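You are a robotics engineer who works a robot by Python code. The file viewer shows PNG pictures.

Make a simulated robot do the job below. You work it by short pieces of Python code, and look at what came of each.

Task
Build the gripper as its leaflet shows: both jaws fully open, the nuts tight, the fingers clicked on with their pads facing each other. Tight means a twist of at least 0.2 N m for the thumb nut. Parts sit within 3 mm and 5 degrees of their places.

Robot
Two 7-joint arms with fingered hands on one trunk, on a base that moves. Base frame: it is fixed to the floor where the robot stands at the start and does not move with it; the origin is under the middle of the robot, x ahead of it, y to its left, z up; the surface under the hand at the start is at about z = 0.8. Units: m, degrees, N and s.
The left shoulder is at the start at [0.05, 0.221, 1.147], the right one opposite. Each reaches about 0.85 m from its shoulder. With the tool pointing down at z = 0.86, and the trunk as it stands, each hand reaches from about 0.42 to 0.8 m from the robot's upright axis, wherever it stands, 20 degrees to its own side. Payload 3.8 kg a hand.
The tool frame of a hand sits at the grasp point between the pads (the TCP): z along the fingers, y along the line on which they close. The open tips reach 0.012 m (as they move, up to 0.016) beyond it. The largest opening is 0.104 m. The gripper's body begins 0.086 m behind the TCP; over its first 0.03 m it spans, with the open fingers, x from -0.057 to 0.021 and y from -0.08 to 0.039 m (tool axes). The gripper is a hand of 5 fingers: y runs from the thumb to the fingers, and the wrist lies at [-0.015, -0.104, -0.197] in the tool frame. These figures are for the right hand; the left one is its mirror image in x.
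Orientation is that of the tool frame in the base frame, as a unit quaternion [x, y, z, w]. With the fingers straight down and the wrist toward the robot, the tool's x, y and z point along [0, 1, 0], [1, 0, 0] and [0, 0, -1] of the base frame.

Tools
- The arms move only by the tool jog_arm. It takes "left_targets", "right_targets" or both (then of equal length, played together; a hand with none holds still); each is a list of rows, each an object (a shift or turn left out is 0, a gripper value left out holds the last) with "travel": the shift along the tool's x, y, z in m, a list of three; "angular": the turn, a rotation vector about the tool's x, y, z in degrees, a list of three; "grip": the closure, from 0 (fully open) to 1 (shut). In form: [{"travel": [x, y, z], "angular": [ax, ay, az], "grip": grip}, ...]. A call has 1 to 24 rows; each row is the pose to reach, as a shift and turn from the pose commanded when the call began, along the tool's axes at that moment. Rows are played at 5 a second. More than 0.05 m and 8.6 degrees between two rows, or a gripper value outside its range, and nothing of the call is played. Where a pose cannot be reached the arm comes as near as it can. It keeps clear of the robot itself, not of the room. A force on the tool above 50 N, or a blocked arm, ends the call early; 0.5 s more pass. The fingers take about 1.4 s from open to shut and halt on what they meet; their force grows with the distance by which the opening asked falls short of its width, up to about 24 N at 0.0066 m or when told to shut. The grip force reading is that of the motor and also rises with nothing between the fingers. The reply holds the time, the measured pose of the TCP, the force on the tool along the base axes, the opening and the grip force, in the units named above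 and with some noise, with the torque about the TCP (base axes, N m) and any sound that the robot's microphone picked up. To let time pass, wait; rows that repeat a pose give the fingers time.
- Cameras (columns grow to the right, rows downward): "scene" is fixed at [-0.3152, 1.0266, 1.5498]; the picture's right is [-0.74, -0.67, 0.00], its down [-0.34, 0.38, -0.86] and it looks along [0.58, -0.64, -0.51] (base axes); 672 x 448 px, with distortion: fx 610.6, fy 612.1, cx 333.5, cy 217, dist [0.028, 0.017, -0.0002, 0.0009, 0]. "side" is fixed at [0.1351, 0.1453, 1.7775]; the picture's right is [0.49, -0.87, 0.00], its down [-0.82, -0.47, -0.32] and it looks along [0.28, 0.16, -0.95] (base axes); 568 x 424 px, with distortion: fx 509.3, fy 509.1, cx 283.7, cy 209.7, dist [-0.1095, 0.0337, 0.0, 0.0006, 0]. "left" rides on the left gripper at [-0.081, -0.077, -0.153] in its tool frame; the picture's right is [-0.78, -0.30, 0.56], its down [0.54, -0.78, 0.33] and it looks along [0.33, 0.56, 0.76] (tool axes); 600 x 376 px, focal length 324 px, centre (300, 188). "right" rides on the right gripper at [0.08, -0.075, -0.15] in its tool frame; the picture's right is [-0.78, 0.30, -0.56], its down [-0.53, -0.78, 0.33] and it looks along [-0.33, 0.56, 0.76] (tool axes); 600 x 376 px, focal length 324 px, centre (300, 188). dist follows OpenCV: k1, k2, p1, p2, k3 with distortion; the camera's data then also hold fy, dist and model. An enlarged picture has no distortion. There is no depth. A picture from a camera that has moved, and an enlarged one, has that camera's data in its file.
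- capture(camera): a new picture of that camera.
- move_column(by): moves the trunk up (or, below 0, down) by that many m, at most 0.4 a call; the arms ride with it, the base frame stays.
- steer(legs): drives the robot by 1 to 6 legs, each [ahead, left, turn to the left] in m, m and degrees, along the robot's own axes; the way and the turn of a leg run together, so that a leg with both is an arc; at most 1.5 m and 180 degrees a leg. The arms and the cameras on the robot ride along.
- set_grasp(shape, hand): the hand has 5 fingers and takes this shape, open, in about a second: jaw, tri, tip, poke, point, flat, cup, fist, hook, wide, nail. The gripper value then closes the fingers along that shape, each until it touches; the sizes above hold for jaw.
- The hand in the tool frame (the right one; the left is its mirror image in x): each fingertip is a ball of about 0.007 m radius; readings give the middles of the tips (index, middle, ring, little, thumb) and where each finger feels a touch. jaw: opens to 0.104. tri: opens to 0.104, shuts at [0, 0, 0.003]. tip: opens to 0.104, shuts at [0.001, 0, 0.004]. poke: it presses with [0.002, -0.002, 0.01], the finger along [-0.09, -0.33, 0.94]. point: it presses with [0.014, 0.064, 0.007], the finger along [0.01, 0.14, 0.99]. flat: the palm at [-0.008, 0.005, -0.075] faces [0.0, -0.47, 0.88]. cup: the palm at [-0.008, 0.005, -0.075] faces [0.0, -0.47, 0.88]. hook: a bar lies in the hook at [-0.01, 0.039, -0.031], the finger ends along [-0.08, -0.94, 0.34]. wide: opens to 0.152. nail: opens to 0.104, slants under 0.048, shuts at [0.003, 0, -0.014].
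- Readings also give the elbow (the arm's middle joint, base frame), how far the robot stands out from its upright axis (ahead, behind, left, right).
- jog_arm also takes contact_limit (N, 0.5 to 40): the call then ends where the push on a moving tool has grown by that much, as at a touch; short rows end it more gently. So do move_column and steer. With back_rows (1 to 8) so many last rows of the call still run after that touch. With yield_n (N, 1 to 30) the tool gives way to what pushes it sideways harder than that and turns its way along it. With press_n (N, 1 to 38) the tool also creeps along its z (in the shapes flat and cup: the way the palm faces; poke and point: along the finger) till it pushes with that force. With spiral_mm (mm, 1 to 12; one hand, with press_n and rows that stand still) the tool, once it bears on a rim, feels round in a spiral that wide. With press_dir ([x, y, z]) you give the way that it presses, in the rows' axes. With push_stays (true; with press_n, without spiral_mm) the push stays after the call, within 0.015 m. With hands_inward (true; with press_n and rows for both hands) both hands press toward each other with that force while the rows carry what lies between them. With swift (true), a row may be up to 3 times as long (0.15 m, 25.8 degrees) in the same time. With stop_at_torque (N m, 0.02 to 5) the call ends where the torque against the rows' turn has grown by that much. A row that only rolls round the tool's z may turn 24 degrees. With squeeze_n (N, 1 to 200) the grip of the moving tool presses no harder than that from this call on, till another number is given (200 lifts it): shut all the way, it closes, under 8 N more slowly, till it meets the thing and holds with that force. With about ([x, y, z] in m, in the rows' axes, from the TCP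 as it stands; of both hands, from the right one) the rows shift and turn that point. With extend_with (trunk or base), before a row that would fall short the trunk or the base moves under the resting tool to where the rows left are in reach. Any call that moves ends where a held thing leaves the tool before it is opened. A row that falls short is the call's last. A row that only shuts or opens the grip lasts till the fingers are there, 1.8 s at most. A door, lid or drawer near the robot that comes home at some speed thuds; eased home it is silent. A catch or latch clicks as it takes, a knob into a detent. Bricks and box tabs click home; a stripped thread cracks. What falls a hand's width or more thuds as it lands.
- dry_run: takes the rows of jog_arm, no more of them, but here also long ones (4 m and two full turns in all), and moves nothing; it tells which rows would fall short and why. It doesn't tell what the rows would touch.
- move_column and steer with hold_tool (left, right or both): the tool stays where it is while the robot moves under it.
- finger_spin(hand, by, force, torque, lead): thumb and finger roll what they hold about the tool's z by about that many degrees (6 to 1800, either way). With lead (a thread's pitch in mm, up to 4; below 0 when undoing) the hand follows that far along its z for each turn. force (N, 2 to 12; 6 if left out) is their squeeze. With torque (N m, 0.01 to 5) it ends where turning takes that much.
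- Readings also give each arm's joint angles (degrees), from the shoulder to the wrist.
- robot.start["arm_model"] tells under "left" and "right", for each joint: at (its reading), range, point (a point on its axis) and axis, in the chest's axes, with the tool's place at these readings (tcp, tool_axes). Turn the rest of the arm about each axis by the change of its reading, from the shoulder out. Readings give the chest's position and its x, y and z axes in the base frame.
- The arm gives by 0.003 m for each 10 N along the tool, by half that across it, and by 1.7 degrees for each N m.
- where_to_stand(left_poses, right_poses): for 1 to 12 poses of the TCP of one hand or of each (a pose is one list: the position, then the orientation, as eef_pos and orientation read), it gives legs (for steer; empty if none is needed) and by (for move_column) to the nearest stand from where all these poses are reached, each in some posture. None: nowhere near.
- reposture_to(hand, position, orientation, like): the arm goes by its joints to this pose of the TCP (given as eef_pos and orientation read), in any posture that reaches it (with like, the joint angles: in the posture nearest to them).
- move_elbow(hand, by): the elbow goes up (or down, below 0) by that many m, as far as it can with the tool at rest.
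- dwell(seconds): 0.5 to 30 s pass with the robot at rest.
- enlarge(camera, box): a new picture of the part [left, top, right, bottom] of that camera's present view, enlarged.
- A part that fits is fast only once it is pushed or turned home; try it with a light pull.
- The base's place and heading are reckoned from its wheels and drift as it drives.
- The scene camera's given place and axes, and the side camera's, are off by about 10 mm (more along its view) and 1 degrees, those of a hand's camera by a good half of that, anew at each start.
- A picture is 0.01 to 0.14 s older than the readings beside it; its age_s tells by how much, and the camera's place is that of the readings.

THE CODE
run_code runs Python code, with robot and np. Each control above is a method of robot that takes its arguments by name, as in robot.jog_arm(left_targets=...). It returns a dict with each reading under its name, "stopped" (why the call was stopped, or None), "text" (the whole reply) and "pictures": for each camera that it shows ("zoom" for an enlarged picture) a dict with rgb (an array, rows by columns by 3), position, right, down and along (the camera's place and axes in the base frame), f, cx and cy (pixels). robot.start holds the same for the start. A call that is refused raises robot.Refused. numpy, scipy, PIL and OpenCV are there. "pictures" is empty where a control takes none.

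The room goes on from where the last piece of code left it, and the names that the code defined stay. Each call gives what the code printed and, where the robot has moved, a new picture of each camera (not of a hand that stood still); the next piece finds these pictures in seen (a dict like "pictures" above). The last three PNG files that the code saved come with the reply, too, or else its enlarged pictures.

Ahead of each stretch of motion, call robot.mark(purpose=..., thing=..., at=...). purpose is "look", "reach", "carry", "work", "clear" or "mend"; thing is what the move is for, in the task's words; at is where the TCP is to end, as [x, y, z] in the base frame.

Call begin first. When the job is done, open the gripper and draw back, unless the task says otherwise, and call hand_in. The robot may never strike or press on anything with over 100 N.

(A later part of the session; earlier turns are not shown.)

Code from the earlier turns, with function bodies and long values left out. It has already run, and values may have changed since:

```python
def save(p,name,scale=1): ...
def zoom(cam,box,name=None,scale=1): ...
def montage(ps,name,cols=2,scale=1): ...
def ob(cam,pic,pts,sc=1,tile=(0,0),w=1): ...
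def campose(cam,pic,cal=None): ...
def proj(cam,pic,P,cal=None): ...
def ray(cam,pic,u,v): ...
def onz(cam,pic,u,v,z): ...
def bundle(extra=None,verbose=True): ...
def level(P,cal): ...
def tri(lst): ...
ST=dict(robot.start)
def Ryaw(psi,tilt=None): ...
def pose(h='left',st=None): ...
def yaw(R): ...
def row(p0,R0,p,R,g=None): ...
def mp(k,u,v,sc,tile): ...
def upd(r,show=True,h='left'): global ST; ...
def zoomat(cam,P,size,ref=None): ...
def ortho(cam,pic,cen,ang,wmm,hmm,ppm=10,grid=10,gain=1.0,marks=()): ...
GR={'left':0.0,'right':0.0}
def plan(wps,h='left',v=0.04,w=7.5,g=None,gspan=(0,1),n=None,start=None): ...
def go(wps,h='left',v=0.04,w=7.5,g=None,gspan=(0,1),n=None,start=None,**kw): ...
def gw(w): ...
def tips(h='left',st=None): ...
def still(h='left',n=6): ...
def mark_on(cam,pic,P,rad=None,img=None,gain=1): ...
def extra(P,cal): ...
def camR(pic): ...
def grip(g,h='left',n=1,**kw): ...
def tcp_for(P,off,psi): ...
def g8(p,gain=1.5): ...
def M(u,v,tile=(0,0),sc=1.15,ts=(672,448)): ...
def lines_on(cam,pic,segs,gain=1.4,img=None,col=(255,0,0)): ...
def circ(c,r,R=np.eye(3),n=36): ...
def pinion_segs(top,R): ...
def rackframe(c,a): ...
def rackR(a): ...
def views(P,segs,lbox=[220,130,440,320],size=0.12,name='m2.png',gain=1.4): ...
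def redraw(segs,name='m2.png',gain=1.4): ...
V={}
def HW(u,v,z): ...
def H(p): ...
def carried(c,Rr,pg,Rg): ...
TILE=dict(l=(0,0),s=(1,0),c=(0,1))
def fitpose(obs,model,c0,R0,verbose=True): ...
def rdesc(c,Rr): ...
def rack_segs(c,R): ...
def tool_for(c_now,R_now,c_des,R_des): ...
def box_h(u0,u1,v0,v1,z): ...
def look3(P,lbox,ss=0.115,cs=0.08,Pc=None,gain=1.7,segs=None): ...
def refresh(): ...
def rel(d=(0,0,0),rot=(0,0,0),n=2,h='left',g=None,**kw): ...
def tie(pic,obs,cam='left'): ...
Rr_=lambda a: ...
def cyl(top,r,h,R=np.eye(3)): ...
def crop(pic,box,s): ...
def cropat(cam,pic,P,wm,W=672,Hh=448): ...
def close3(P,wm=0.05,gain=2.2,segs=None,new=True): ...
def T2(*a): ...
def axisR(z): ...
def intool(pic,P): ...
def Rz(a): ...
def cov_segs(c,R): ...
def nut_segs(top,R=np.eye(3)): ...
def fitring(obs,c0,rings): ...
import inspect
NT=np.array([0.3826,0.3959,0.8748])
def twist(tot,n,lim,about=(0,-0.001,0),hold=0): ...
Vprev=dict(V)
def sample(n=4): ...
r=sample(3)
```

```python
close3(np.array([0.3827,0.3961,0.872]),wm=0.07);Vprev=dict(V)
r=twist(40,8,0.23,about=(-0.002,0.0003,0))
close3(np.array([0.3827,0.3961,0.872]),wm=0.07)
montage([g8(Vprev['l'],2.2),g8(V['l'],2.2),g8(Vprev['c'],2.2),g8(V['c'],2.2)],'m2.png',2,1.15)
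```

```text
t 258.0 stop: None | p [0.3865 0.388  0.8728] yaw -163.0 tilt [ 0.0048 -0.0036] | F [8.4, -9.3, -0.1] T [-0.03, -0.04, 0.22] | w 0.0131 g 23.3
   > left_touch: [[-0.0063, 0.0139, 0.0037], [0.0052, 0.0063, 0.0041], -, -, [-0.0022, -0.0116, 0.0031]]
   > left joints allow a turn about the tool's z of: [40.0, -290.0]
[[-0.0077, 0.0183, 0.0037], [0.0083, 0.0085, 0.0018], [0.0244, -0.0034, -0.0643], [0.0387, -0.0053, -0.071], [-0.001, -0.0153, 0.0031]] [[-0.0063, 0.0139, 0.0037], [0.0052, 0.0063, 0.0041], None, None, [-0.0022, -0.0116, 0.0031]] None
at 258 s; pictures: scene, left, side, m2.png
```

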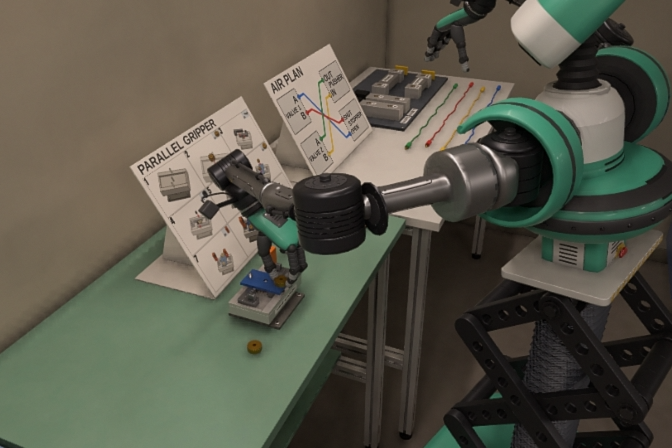

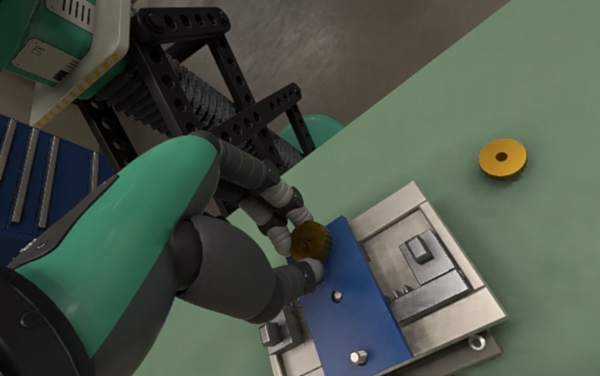

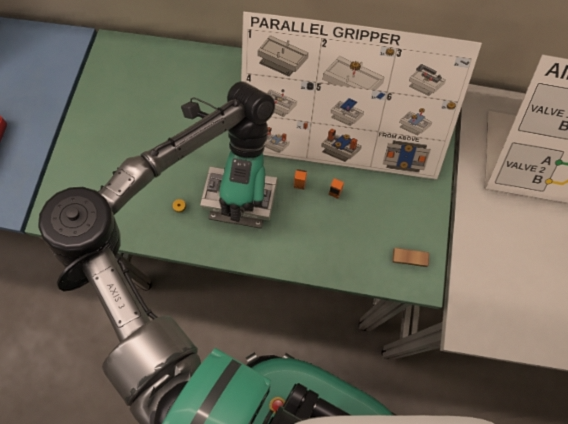

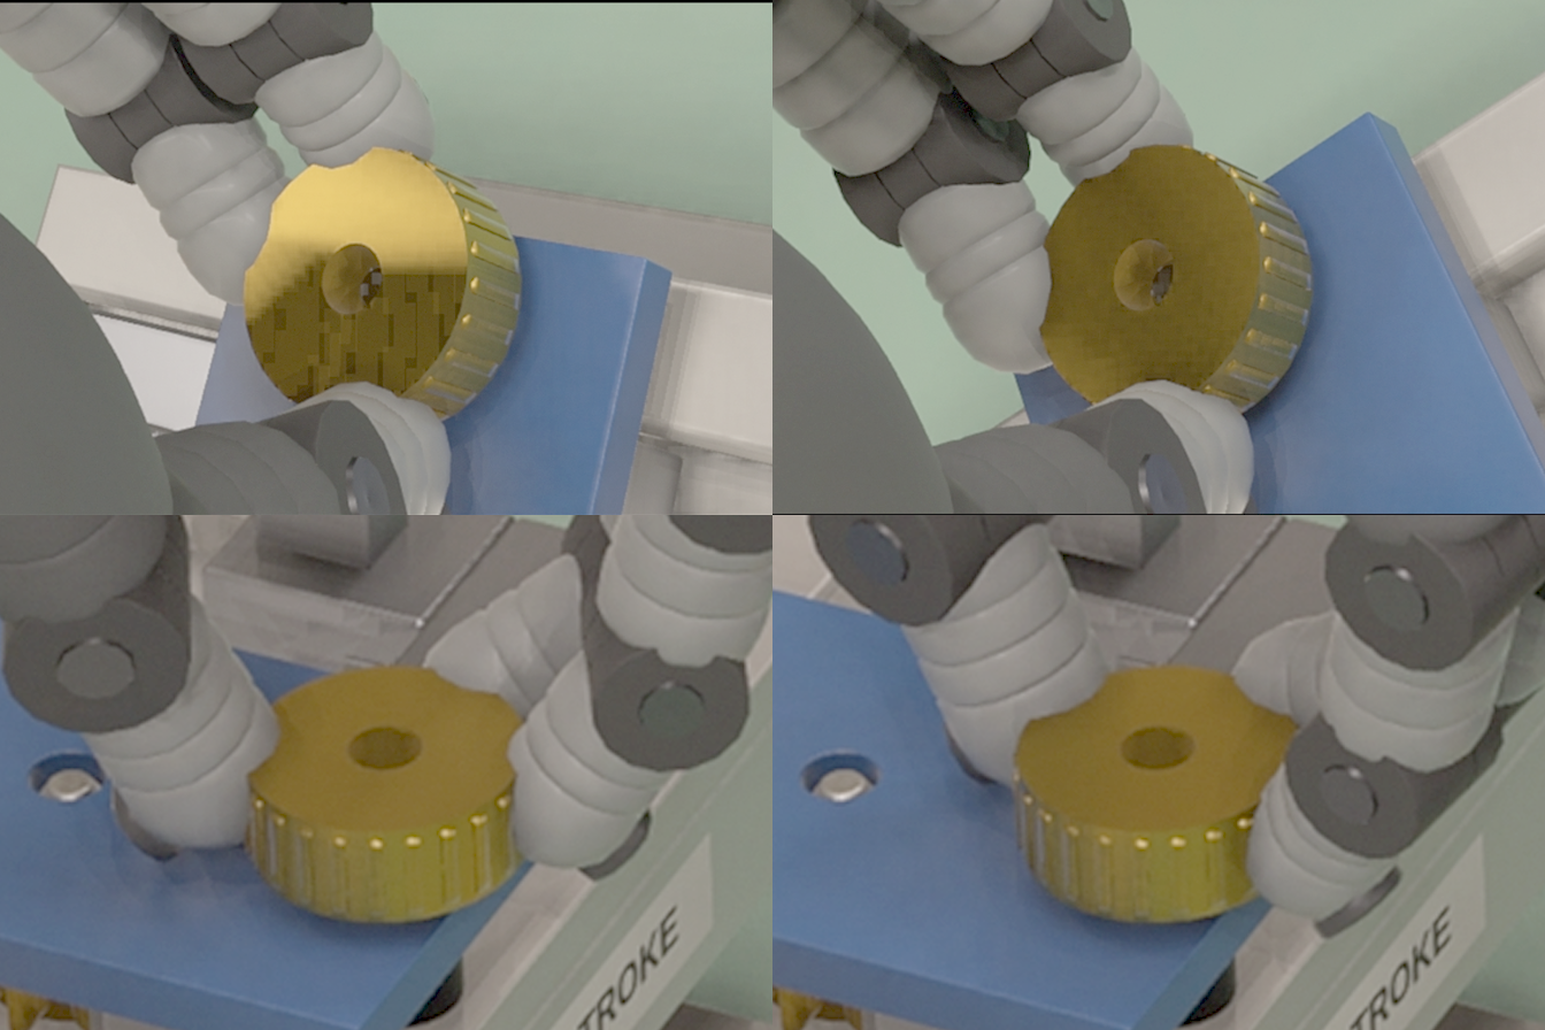

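```python
rel((0,0,0.0025),n=3,g=gw(0.044))
N0=np.array([0.3828,0.3959,0.0])
def tcpn(psi,z,off=(0.0015,-0.001)):
    p=tcp_for(N0,(off[0],off[1],0),psi);p[2]=z;return p
go([(tcpn(-135,0.8765),-135),(tcpn(-95,0.8765),-95),(tcpn(-56,0.8750),-56)],w=8)
print(tcpn(-56,0.875),ST['left_fingertips'],ST.get('left_touch'))
close3(np.array([0.3827,0.3961,0.872]),wm=0.08,segs=nut_segs(NT))
```

```text
t 261.4 stop: None | p [0.3841 0.3928 0.876 ] yaw -163.2 tilt [-0.0048  0.0036] | F [0.5, 0.8, -0.4] T [0.02, -0.01, -0.01] | w 0.0428 g 0.0
   > left joints allow a turn about the tool's z of: [40.0, -290.0]
t 264.6 stop: None | p [0.3822 0.3936 0.8735] yaw -56.2 tilt [-0.0027 -0.005 ] | F [-0.2, 0.4, 0.0] T [-0.01, 0.0, 0.02] | w 0.0432 g 0.0
   > left joints allow a turn about the tool's z of: [140.0, -190.0]
[0.3821 0.3942 0.875 ] [[-0.0099, 0.029, 0.004], [0.0099, 0.0286, 0.0038], [0.0239, -0.0071, -0.0552], [0.0349, -0.0084, -0.0616], [0.0002, -0.0309, 0.0024]] [[-0.0063, 0.0139, 0.0037], [0.0052, 0.0063, 0.0041], None, None, [-0.0022, -0.0116, 0.0031]]
at 265 s; pictures: scene, left, side, m2.png
```

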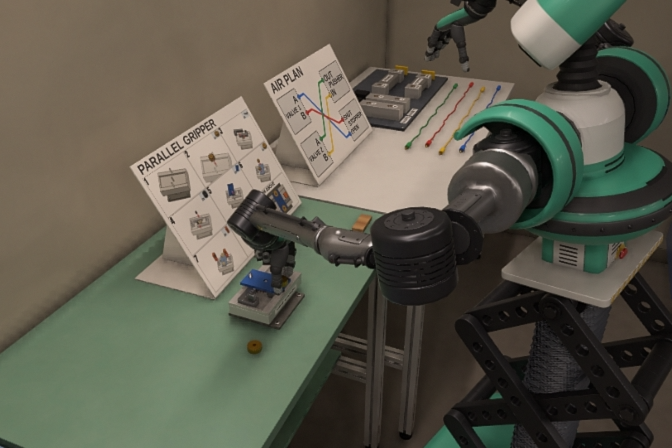

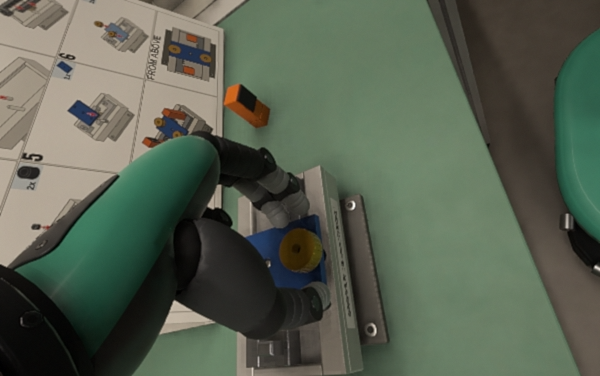

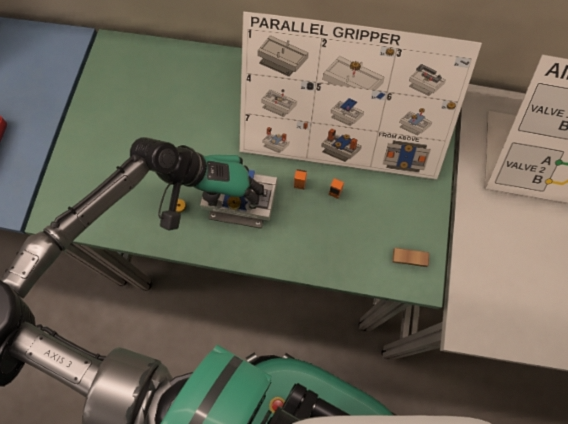

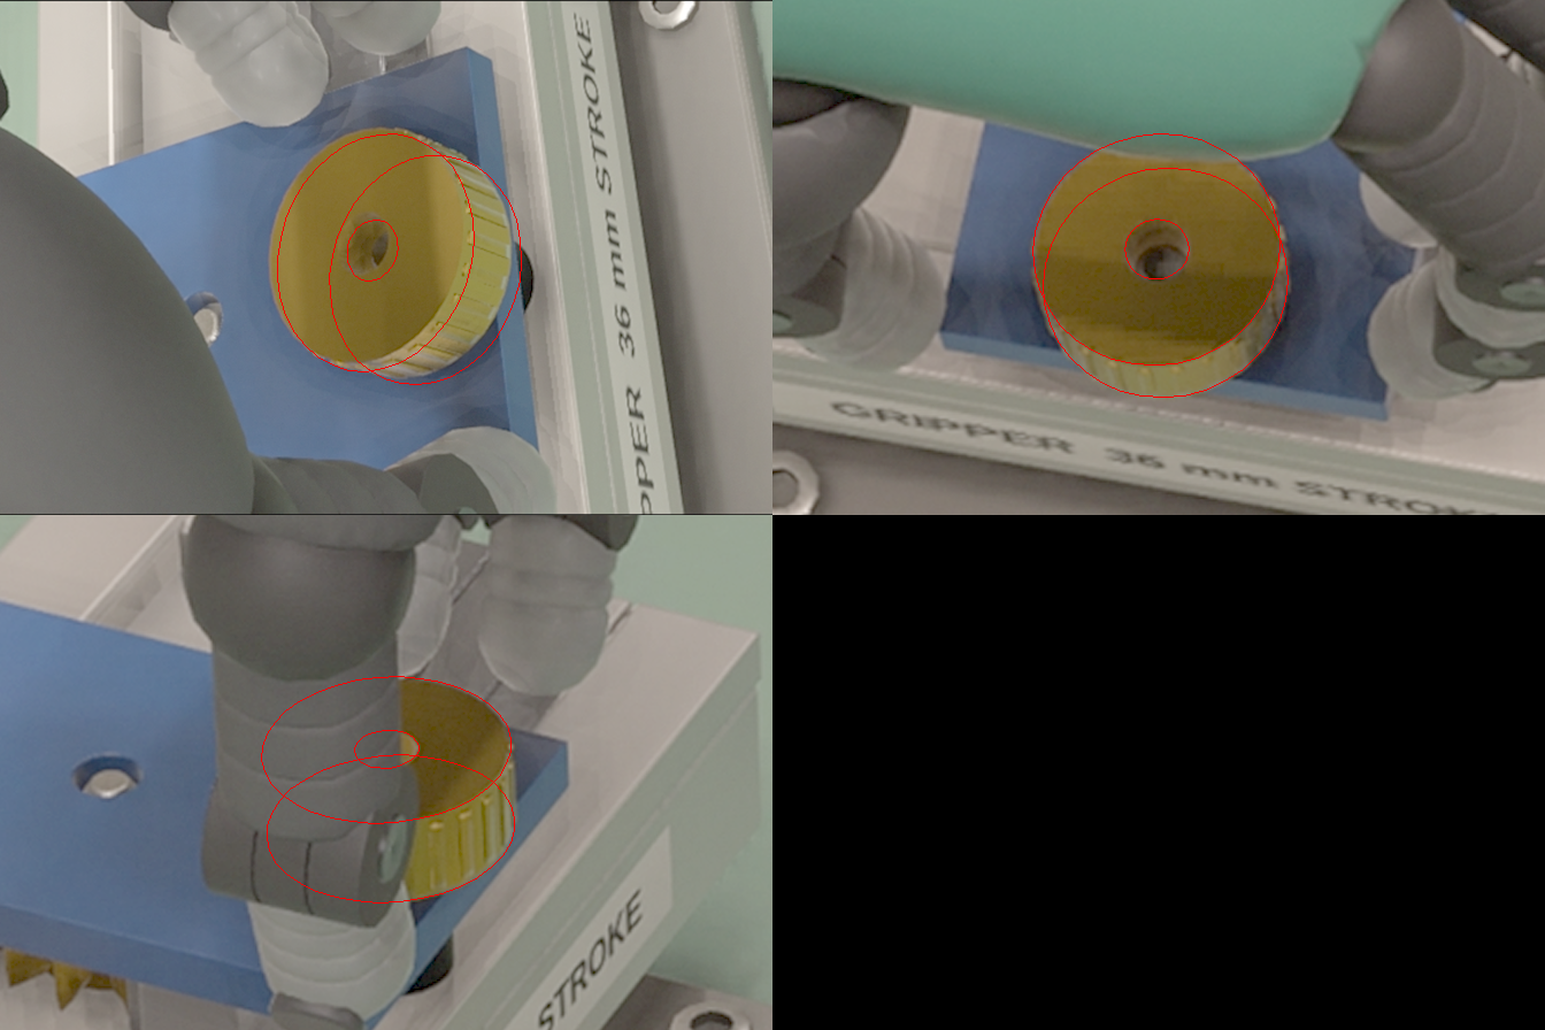

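```python
rows=[dict(travel=[0,0,-0.0012],grip=0.75)]+[dict(travel=[0,0,-0.0012],grip=1.0)]+[dict(travel=[0,0,-0.0005],grip=1.0)]*7
r=robot.jog_arm(left_targets=rows,squeeze_n=200);GR['left']=1;upd(r);print(ST['left_fingertips'])
close3(np.array([0.3827,0.3961,0.872]),wm=0.07);Vprev=dict(V)
if ST['left_grip_force']>20:
    n=8;rows=[dict(angular=[0,0,8*(k+1)],travel=[-0.0015*(k+1)/n,0,0]) for k in range(n)]
    r=robot.jog_arm(left_targets=rows,stop_at_torque=0.3,about=[0.0015,-0.001,0]);upd(r);print(ST['left_fingertips'])
close3(np.array([0.3827,0.3961,0.872]),wm=0.07)
montage([g8(Vprev['l'],2.2),g8(V['l'],2.2),g8(Vprev['c'],2.2),g8(V['c'],2.2)],'m2.png',2,1.15)
```

```text
t 267.5 stop: None | p [0.3808 0.3942 0.8731] yaw -56.3 tilt [-0.0008 -0.0044] | F [1.0, -0.1, 1.1] T [0.03, -0.03, -0.01] | w 0.017 g 17.2
   > left_touch: [[-0.0047, 0.0108, 0.0038], [0.0069, 0.0131, 0.0038], -, -, [0.0006, -0.0114, 0.0038]]
   > left joints allow a turn about the tool's z of: [140.0, -190.0]
[[-0.0088, 0.0141, 0.005], [0.0094, 0.0165, 0.0041], [0.0255, -0.0044, -0.065], [0.0373, -0.0041, -0.0705], [0.0, -0.0161, 0.0029]]
at 268 s; pictures: scene, left, side, m2.png
```

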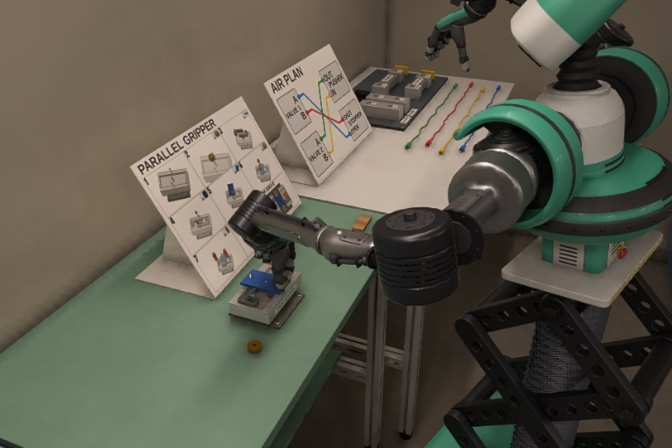

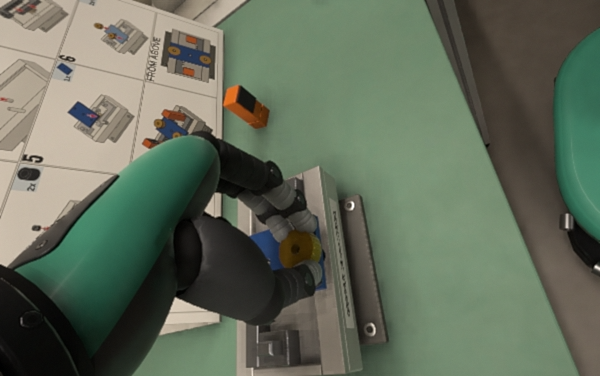

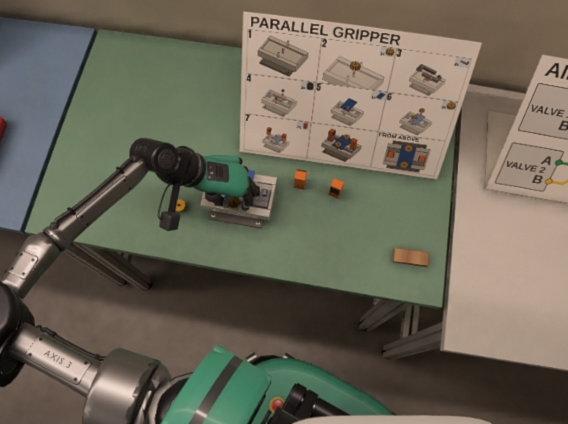

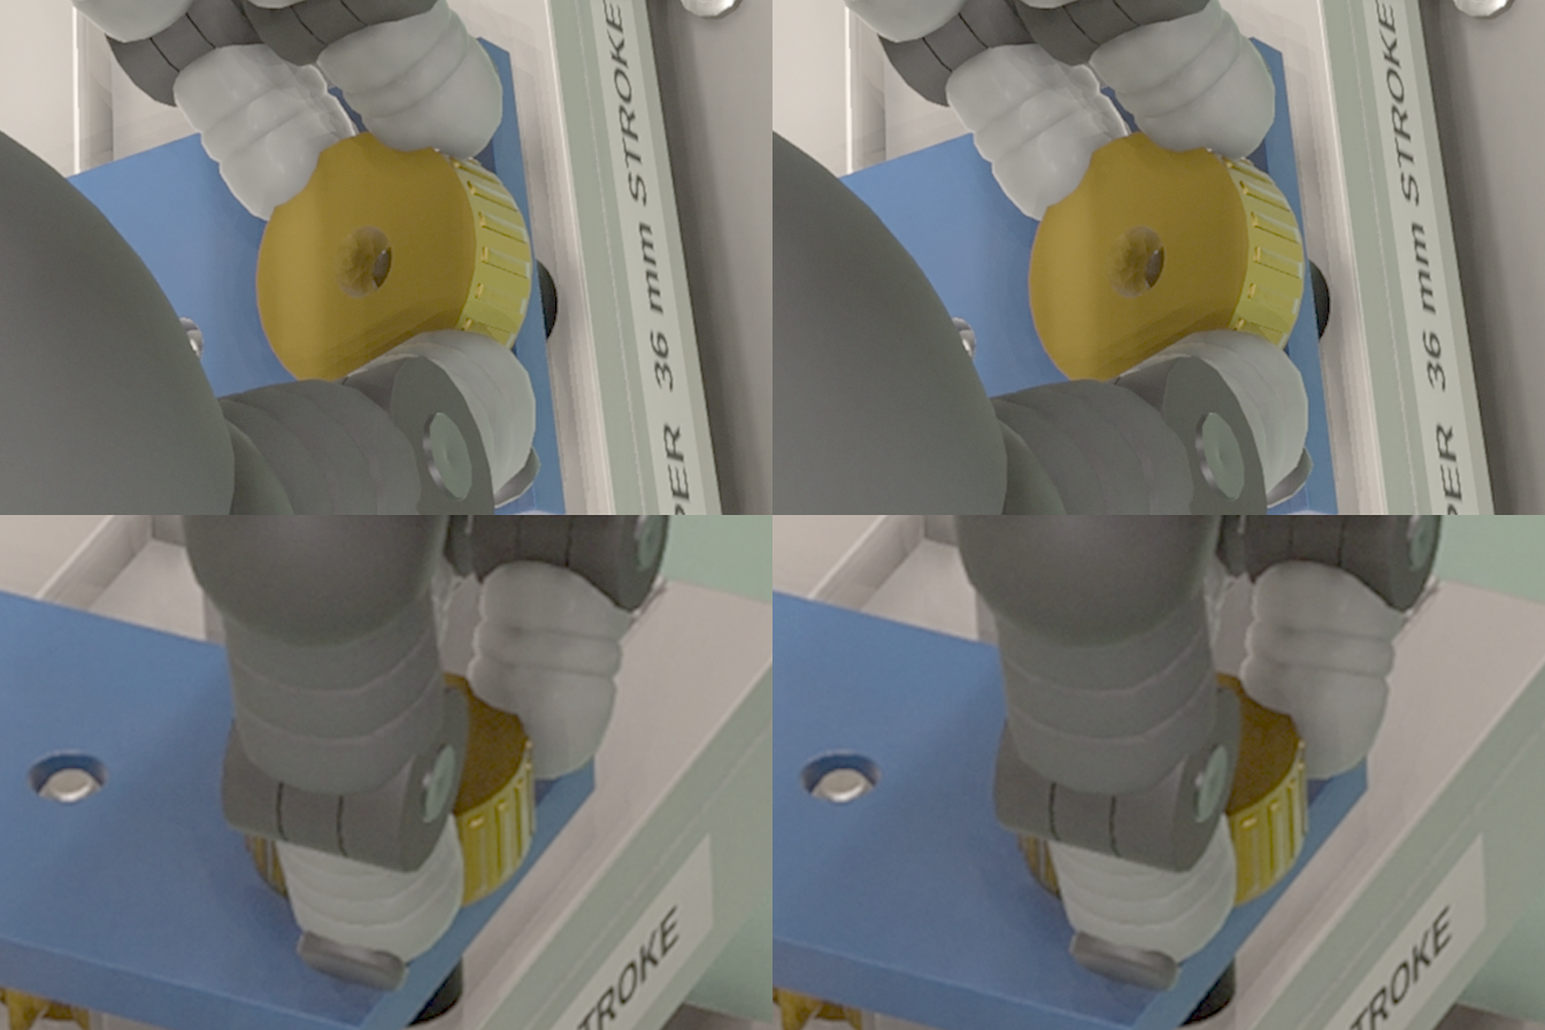

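```python
n=8;rows=[dict(angular=[0,0,8*(k+1)],travel=[-0.001*(k+1)/n,0,0]) for k in range(n)]
r=robot.jog_arm(left_targets=rows,stop_at_torque=0.3,about=[0.002,0.0,0]);upd(r);print(ST['left_fingertips'])
close3(np.array([0.3827,0.3961,0.872]),wm=0.07)
montage([g8(Vprev['l'],2.2),g8(V['l'],2.2),g8(Vprev['c'],2.2),g8(V['c'],2.2)],'m2.png',2,1.15)
```

```text
t 270.0 stop: None | p [0.3762 0.398  0.873 ] yaw -120.4 tilt [-0.001  -0.0039] | F [-11.4, 2.7, -0.4] T [0.07, 0.03, -0.08] | w 0.0121 g 23.7
   > left_touch: [-, [0.0076, 0.0114, 0.0043], -, -, [-0.0052, -0.0034, 0.0046]]
   > left joints allow a turn about the tool's z of: [80.0, -250.0]
[[-0.0072, 0.0071, 0.0008], [0.0092, 0.0154, 0.0042], [0.0255, -0.0044, -0.065], [0.0373, -0.0041, -0.0705], [-0.0081, -0.0047, -0.0012]]
at 270 s; pictures: scene, left, side, m2.png
```

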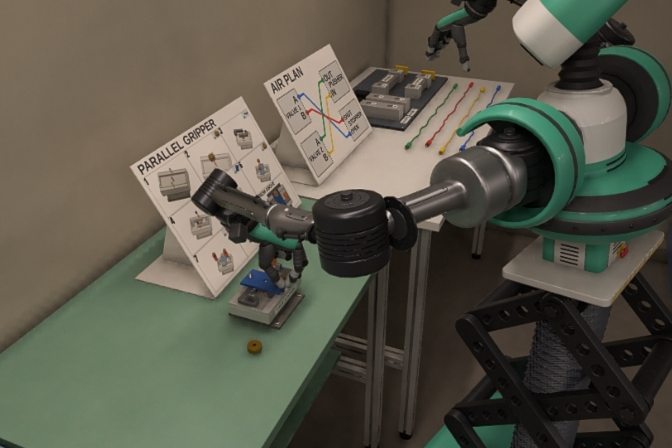

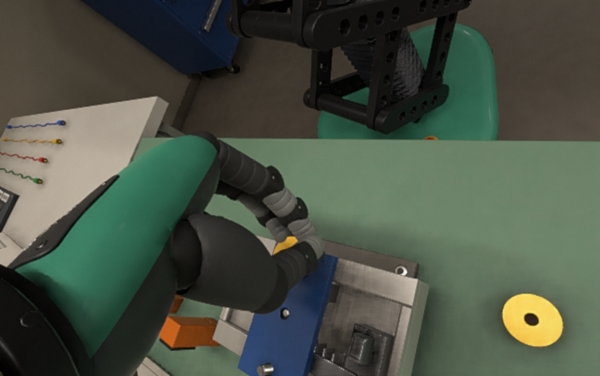

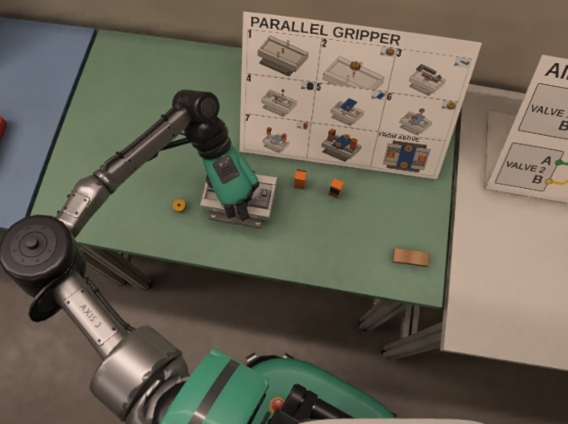

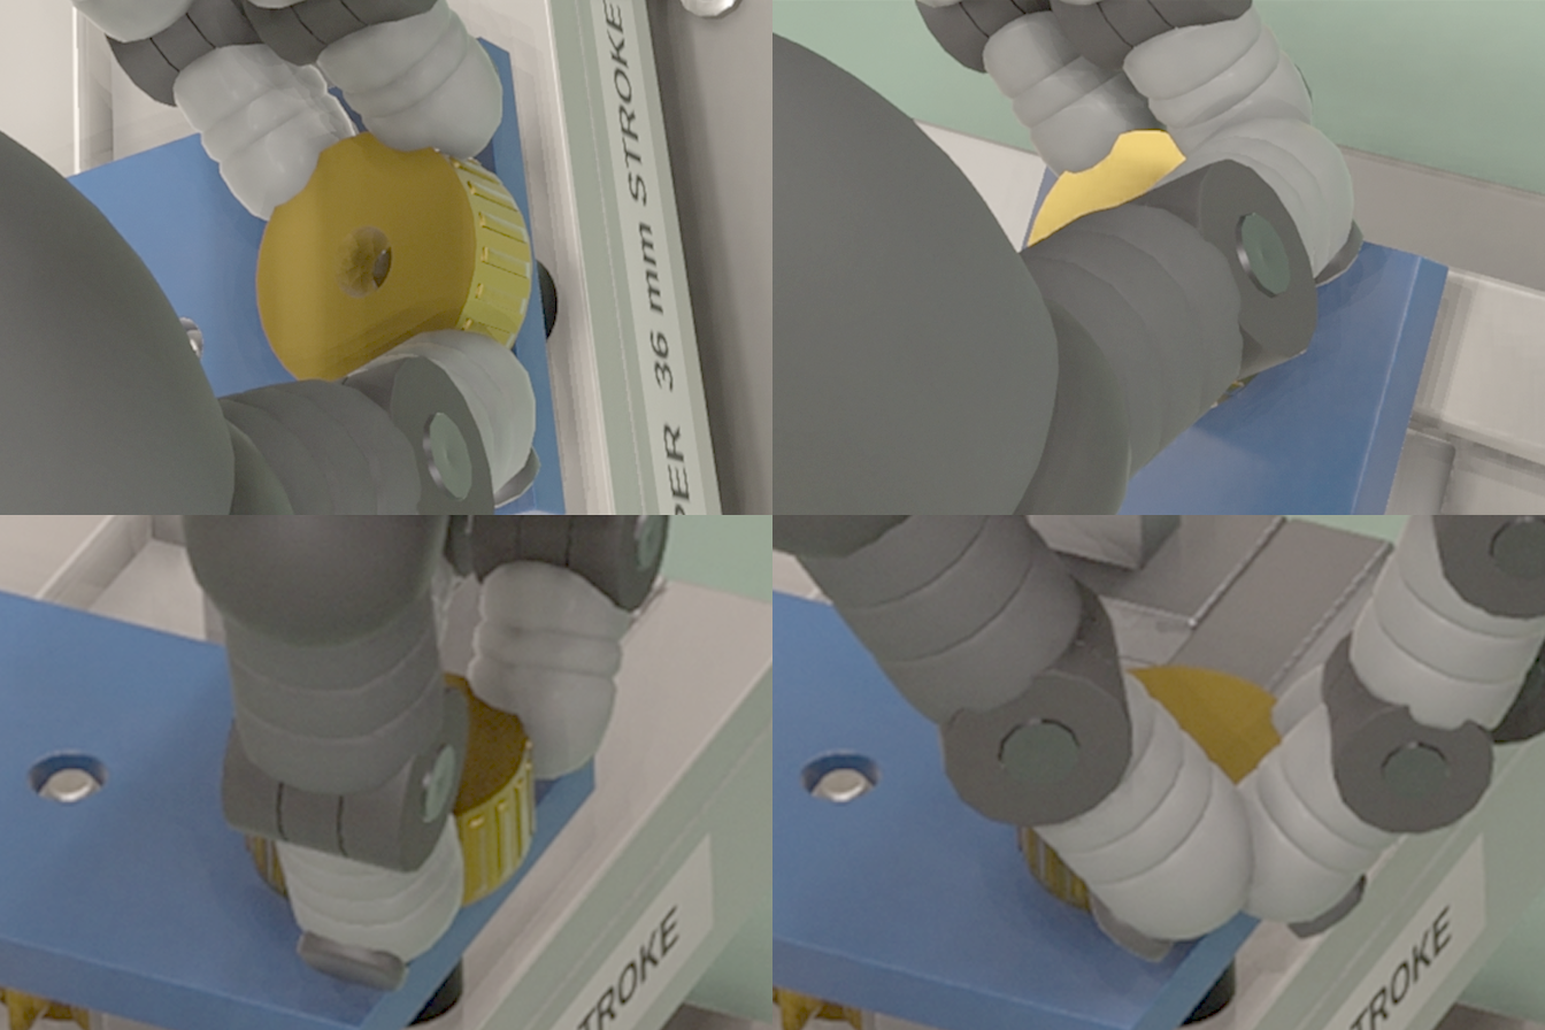

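```python
p,R=pose()
rel((0.004,-0.002,0.002),n=4,g=gw(0.044))
print(ST['left_fingertips'])
close3(np.array([0.3827,0.3961,0.872]),wm=0.07)
```

```text
t 272.0 stop: None | p [0.3838 0.3956 0.8782] yaw -120.1 tilt [ 0.0048 -0.0054] | F [0.9, 0.1, -0.4] T [0.01, -0.01, 0.01] | w 0.0449 g 0.1
   > left joints allow a turn about the tool's z of: [80.0, -250.0]
[[-0.0084, 0.0293, 0.0033], [0.0081, 0.0286, 0.0039], [0.0252, -0.0073, -0.0551], [0.0362, -0.008, -0.0625], [-0.0004, -0.0314, 0.0025]]
at 272 s; pictures: scene, left, side, m2.png
```

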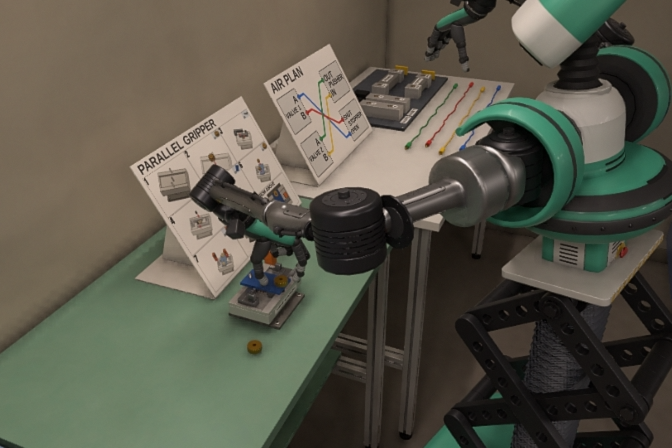

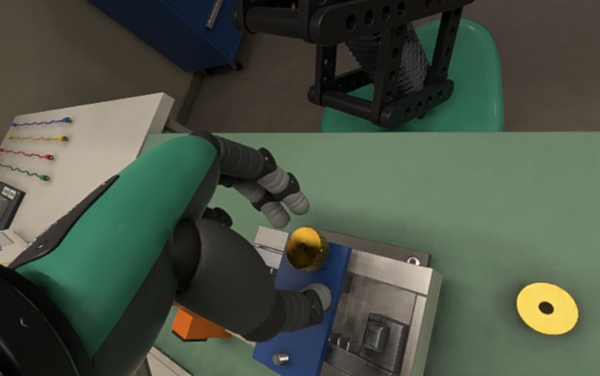

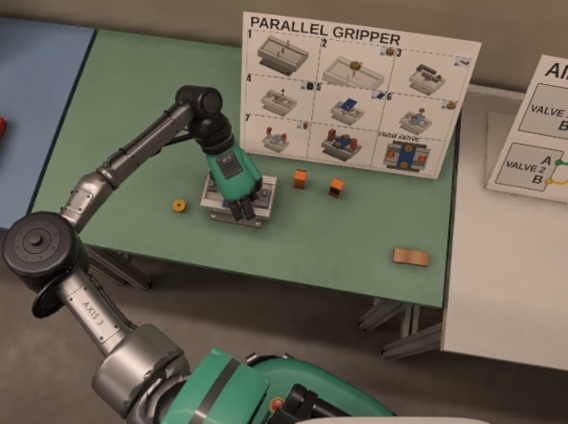

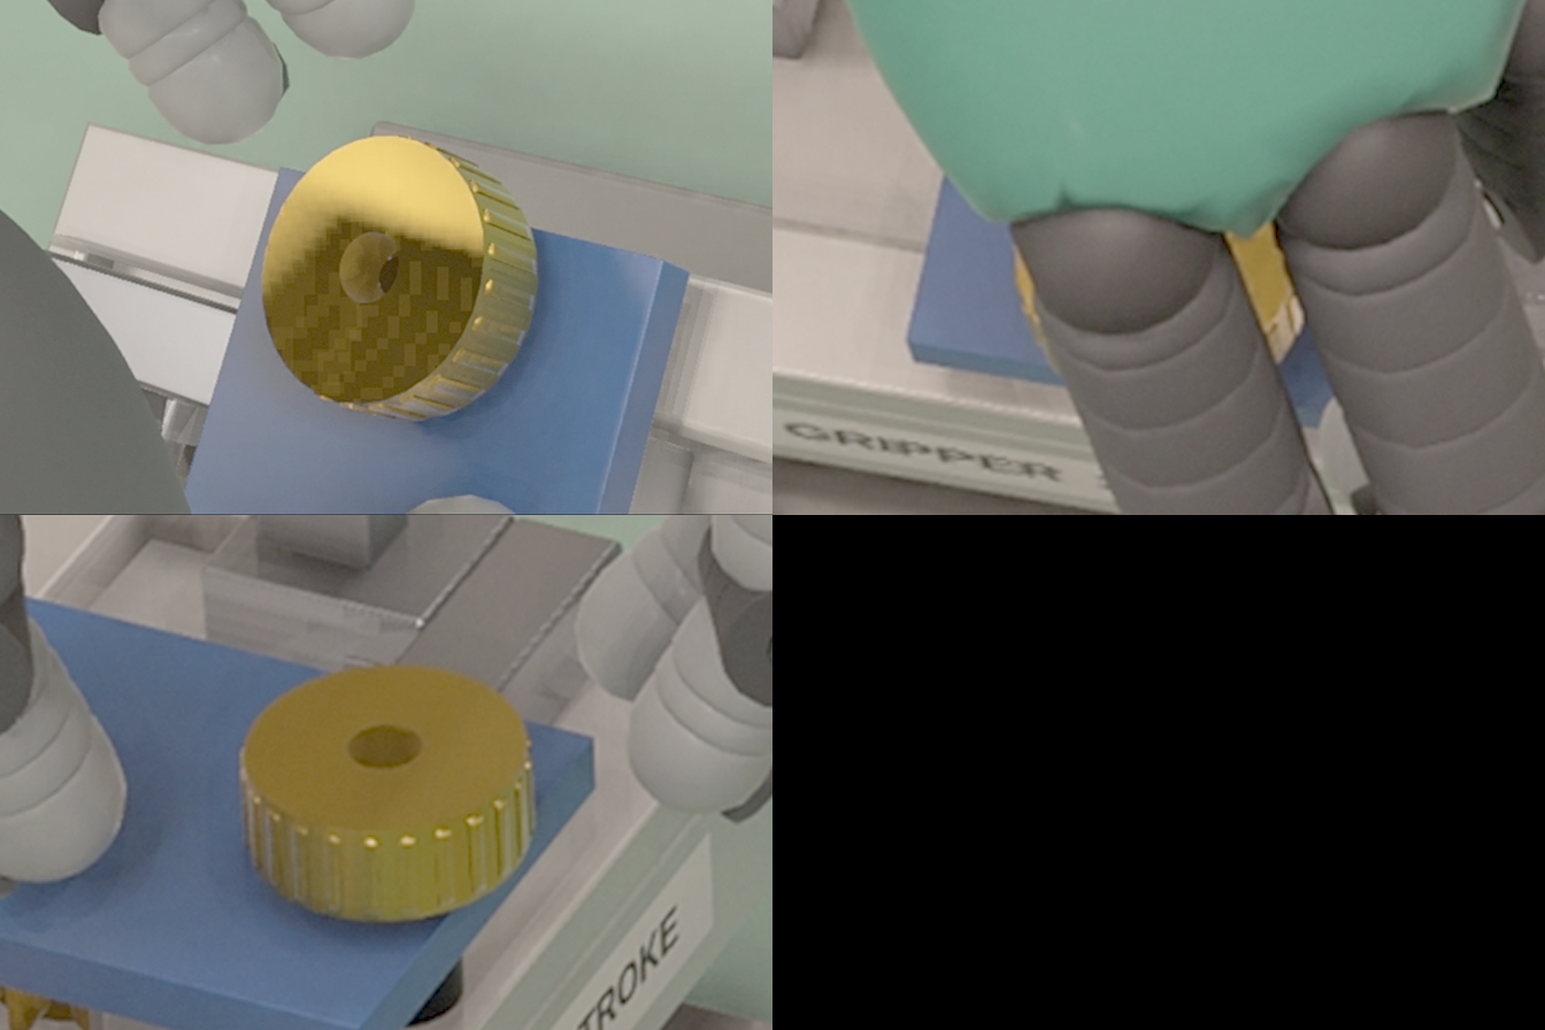

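```python
p,R=pose()
c=onz('left',V['l'],*M(369,267,TILE['l']),0.8748)
print(c,p,R.T@(c-p), 'model',R.T@(NT-p))
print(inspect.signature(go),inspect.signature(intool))
```

```text
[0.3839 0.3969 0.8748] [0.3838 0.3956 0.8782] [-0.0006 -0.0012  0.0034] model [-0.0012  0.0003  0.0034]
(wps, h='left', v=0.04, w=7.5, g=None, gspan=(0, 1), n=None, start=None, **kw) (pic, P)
at 272 s; pictures: none, as the robot has not moved
```

```python
rows=[dict(travel=[0.0015,0,0.0012],grip=0.64),dict(travel=[0.003,0,0.003],grip=0.72),dict(travel=[0.003,0,0.0046],grip=1.0)]+[dict(travel=[0.003,0,0.0046],grip=1.0)]*6
r=robot.jog_arm(left_targets=rows);GR['left']=1;upd(r);print(ST['left_fingertips'])
def ncen():
    T=np.array(ST['left_fingertips'])[[0,1,4],:2];A=2*(T[1:]-T[0]);b=(T[1:]**2).sum(1)-(T[0]**2).sum();c=np.linalg.solve(A,b);return c,np.linalg.norm(T[0]-c)
print(ncen())
close3(np.array([0.3827,0.3961,0.872]),wm=0.07);Vprev=dict(V)
```

```text
t 274.3 stop: None | p [0.3876 0.3935 0.8719] yaw -120.3 tilt [ 0.0072 -0.004 ] | F [3.2, -2.4, 0.3] T [-0.03, 0.04, -0.04] | w 0.0164 g 24.0
   > left_touch: [[-0.0076, 0.0128, 0.004], [0.0057, 0.0089, 0.0028], -, -, [-0.0013, -0.0108, 0.0023]]
   > left joints allow a turn about the tool's z of: [80.0, -250.0]
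[[-0.0103, 0.0173, 0.0037], [0.0088, 0.0119, 0.0029], [0.0255, -0.0071, -0.0609], [0.0358, -0.0066, -0.0665], [0.0005, -0.0148, 0.0015]]
(array([-0.0045,  0.0014]), np.float64(0.016939727068045782))
at 274 s; pictures: scene, left, side, m2.png
```

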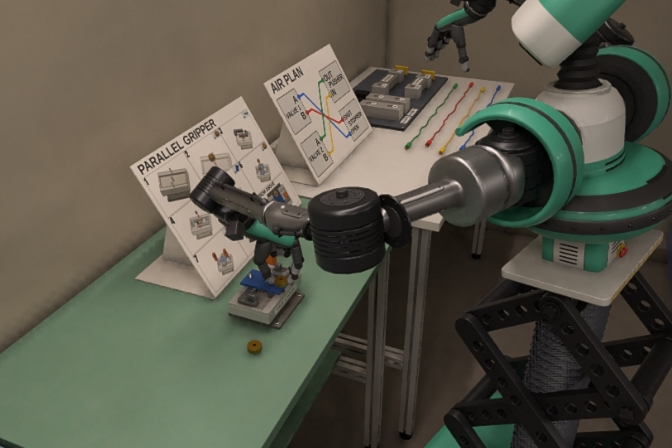

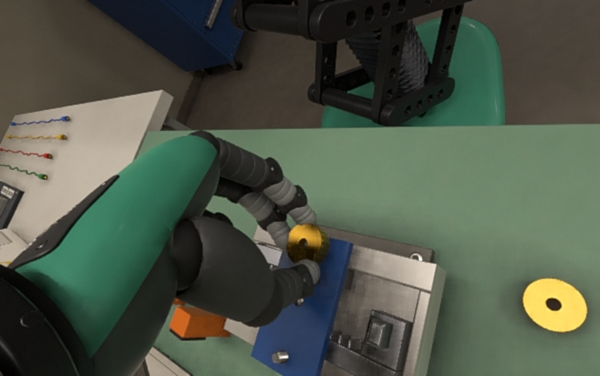

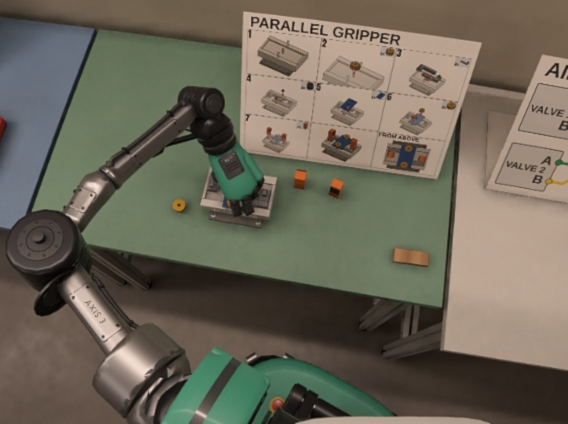

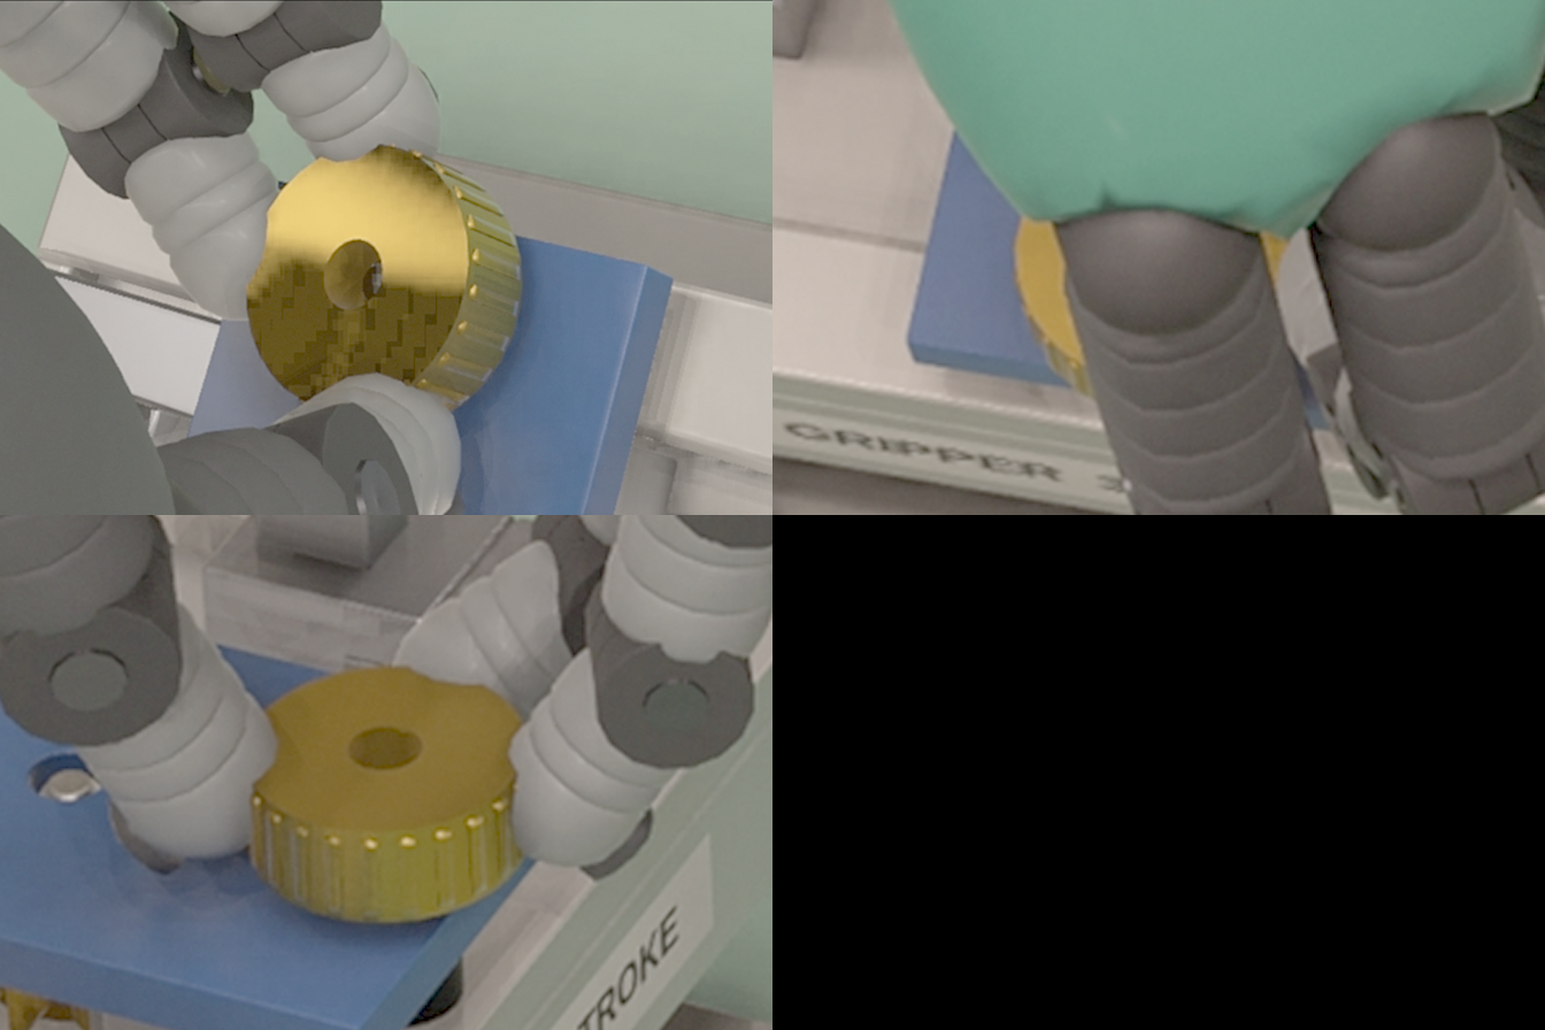

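```python
r=twist(45,9,0.28,about=(-0.004,0.001,0));print(ncen())
def tnut():
    p,R=pose();c,_=ncen();d=-R[:,:2]@c;F=np.array(ST['left_wrist_force']);return ST['left_torque'][2]+d[0]*F[1]-d[1]*F[0]
print('about nut',tnut())
close3(np.array([0.3827,0.3961,0.872]),wm=0.07)
montage([g8(Vprev['l'],2.2),g8(V['l'],2.2),g8(Vprev['c'],2.2),g8(V['c'],2.2)],'m2.png',2,1.15)
```

```text
t 277.5 stop: None | p [0.3794 0.3872 0.8733] yaw -165.0 tilt [ 0.0011 -0.0084] | F [-8.5, -9.6, 4.7] T [-0.04, 0.02, 0.12] | w 0.004 g 24.4
   > left_touch: [[-0.0074, 0.0074, 0.0042], -, -, -, [0.008, 0.0023, 0.0015]]
   > left joints allow a turn about the tool's z of: [40.0, -290.0]
[[-0.0083, 0.0107, 0.0034], [0.0091, 0.0058, 0.0039], [0.0253, -0.0048, -0.0646], [0.037, -0.0051, -0.0705], [0.0092, 0.0034, -0.0028]] [[-0.0074, 0.0074, 0.0042], None, None, None, [0.008, 0.0023, 0.0015]] None
(array([-0.0007,  0.0042]), np.float64(0.009975120211663718))
about nut 0.08239170633093072
at 277 s; pictures: scene, left, side, m2.png
```

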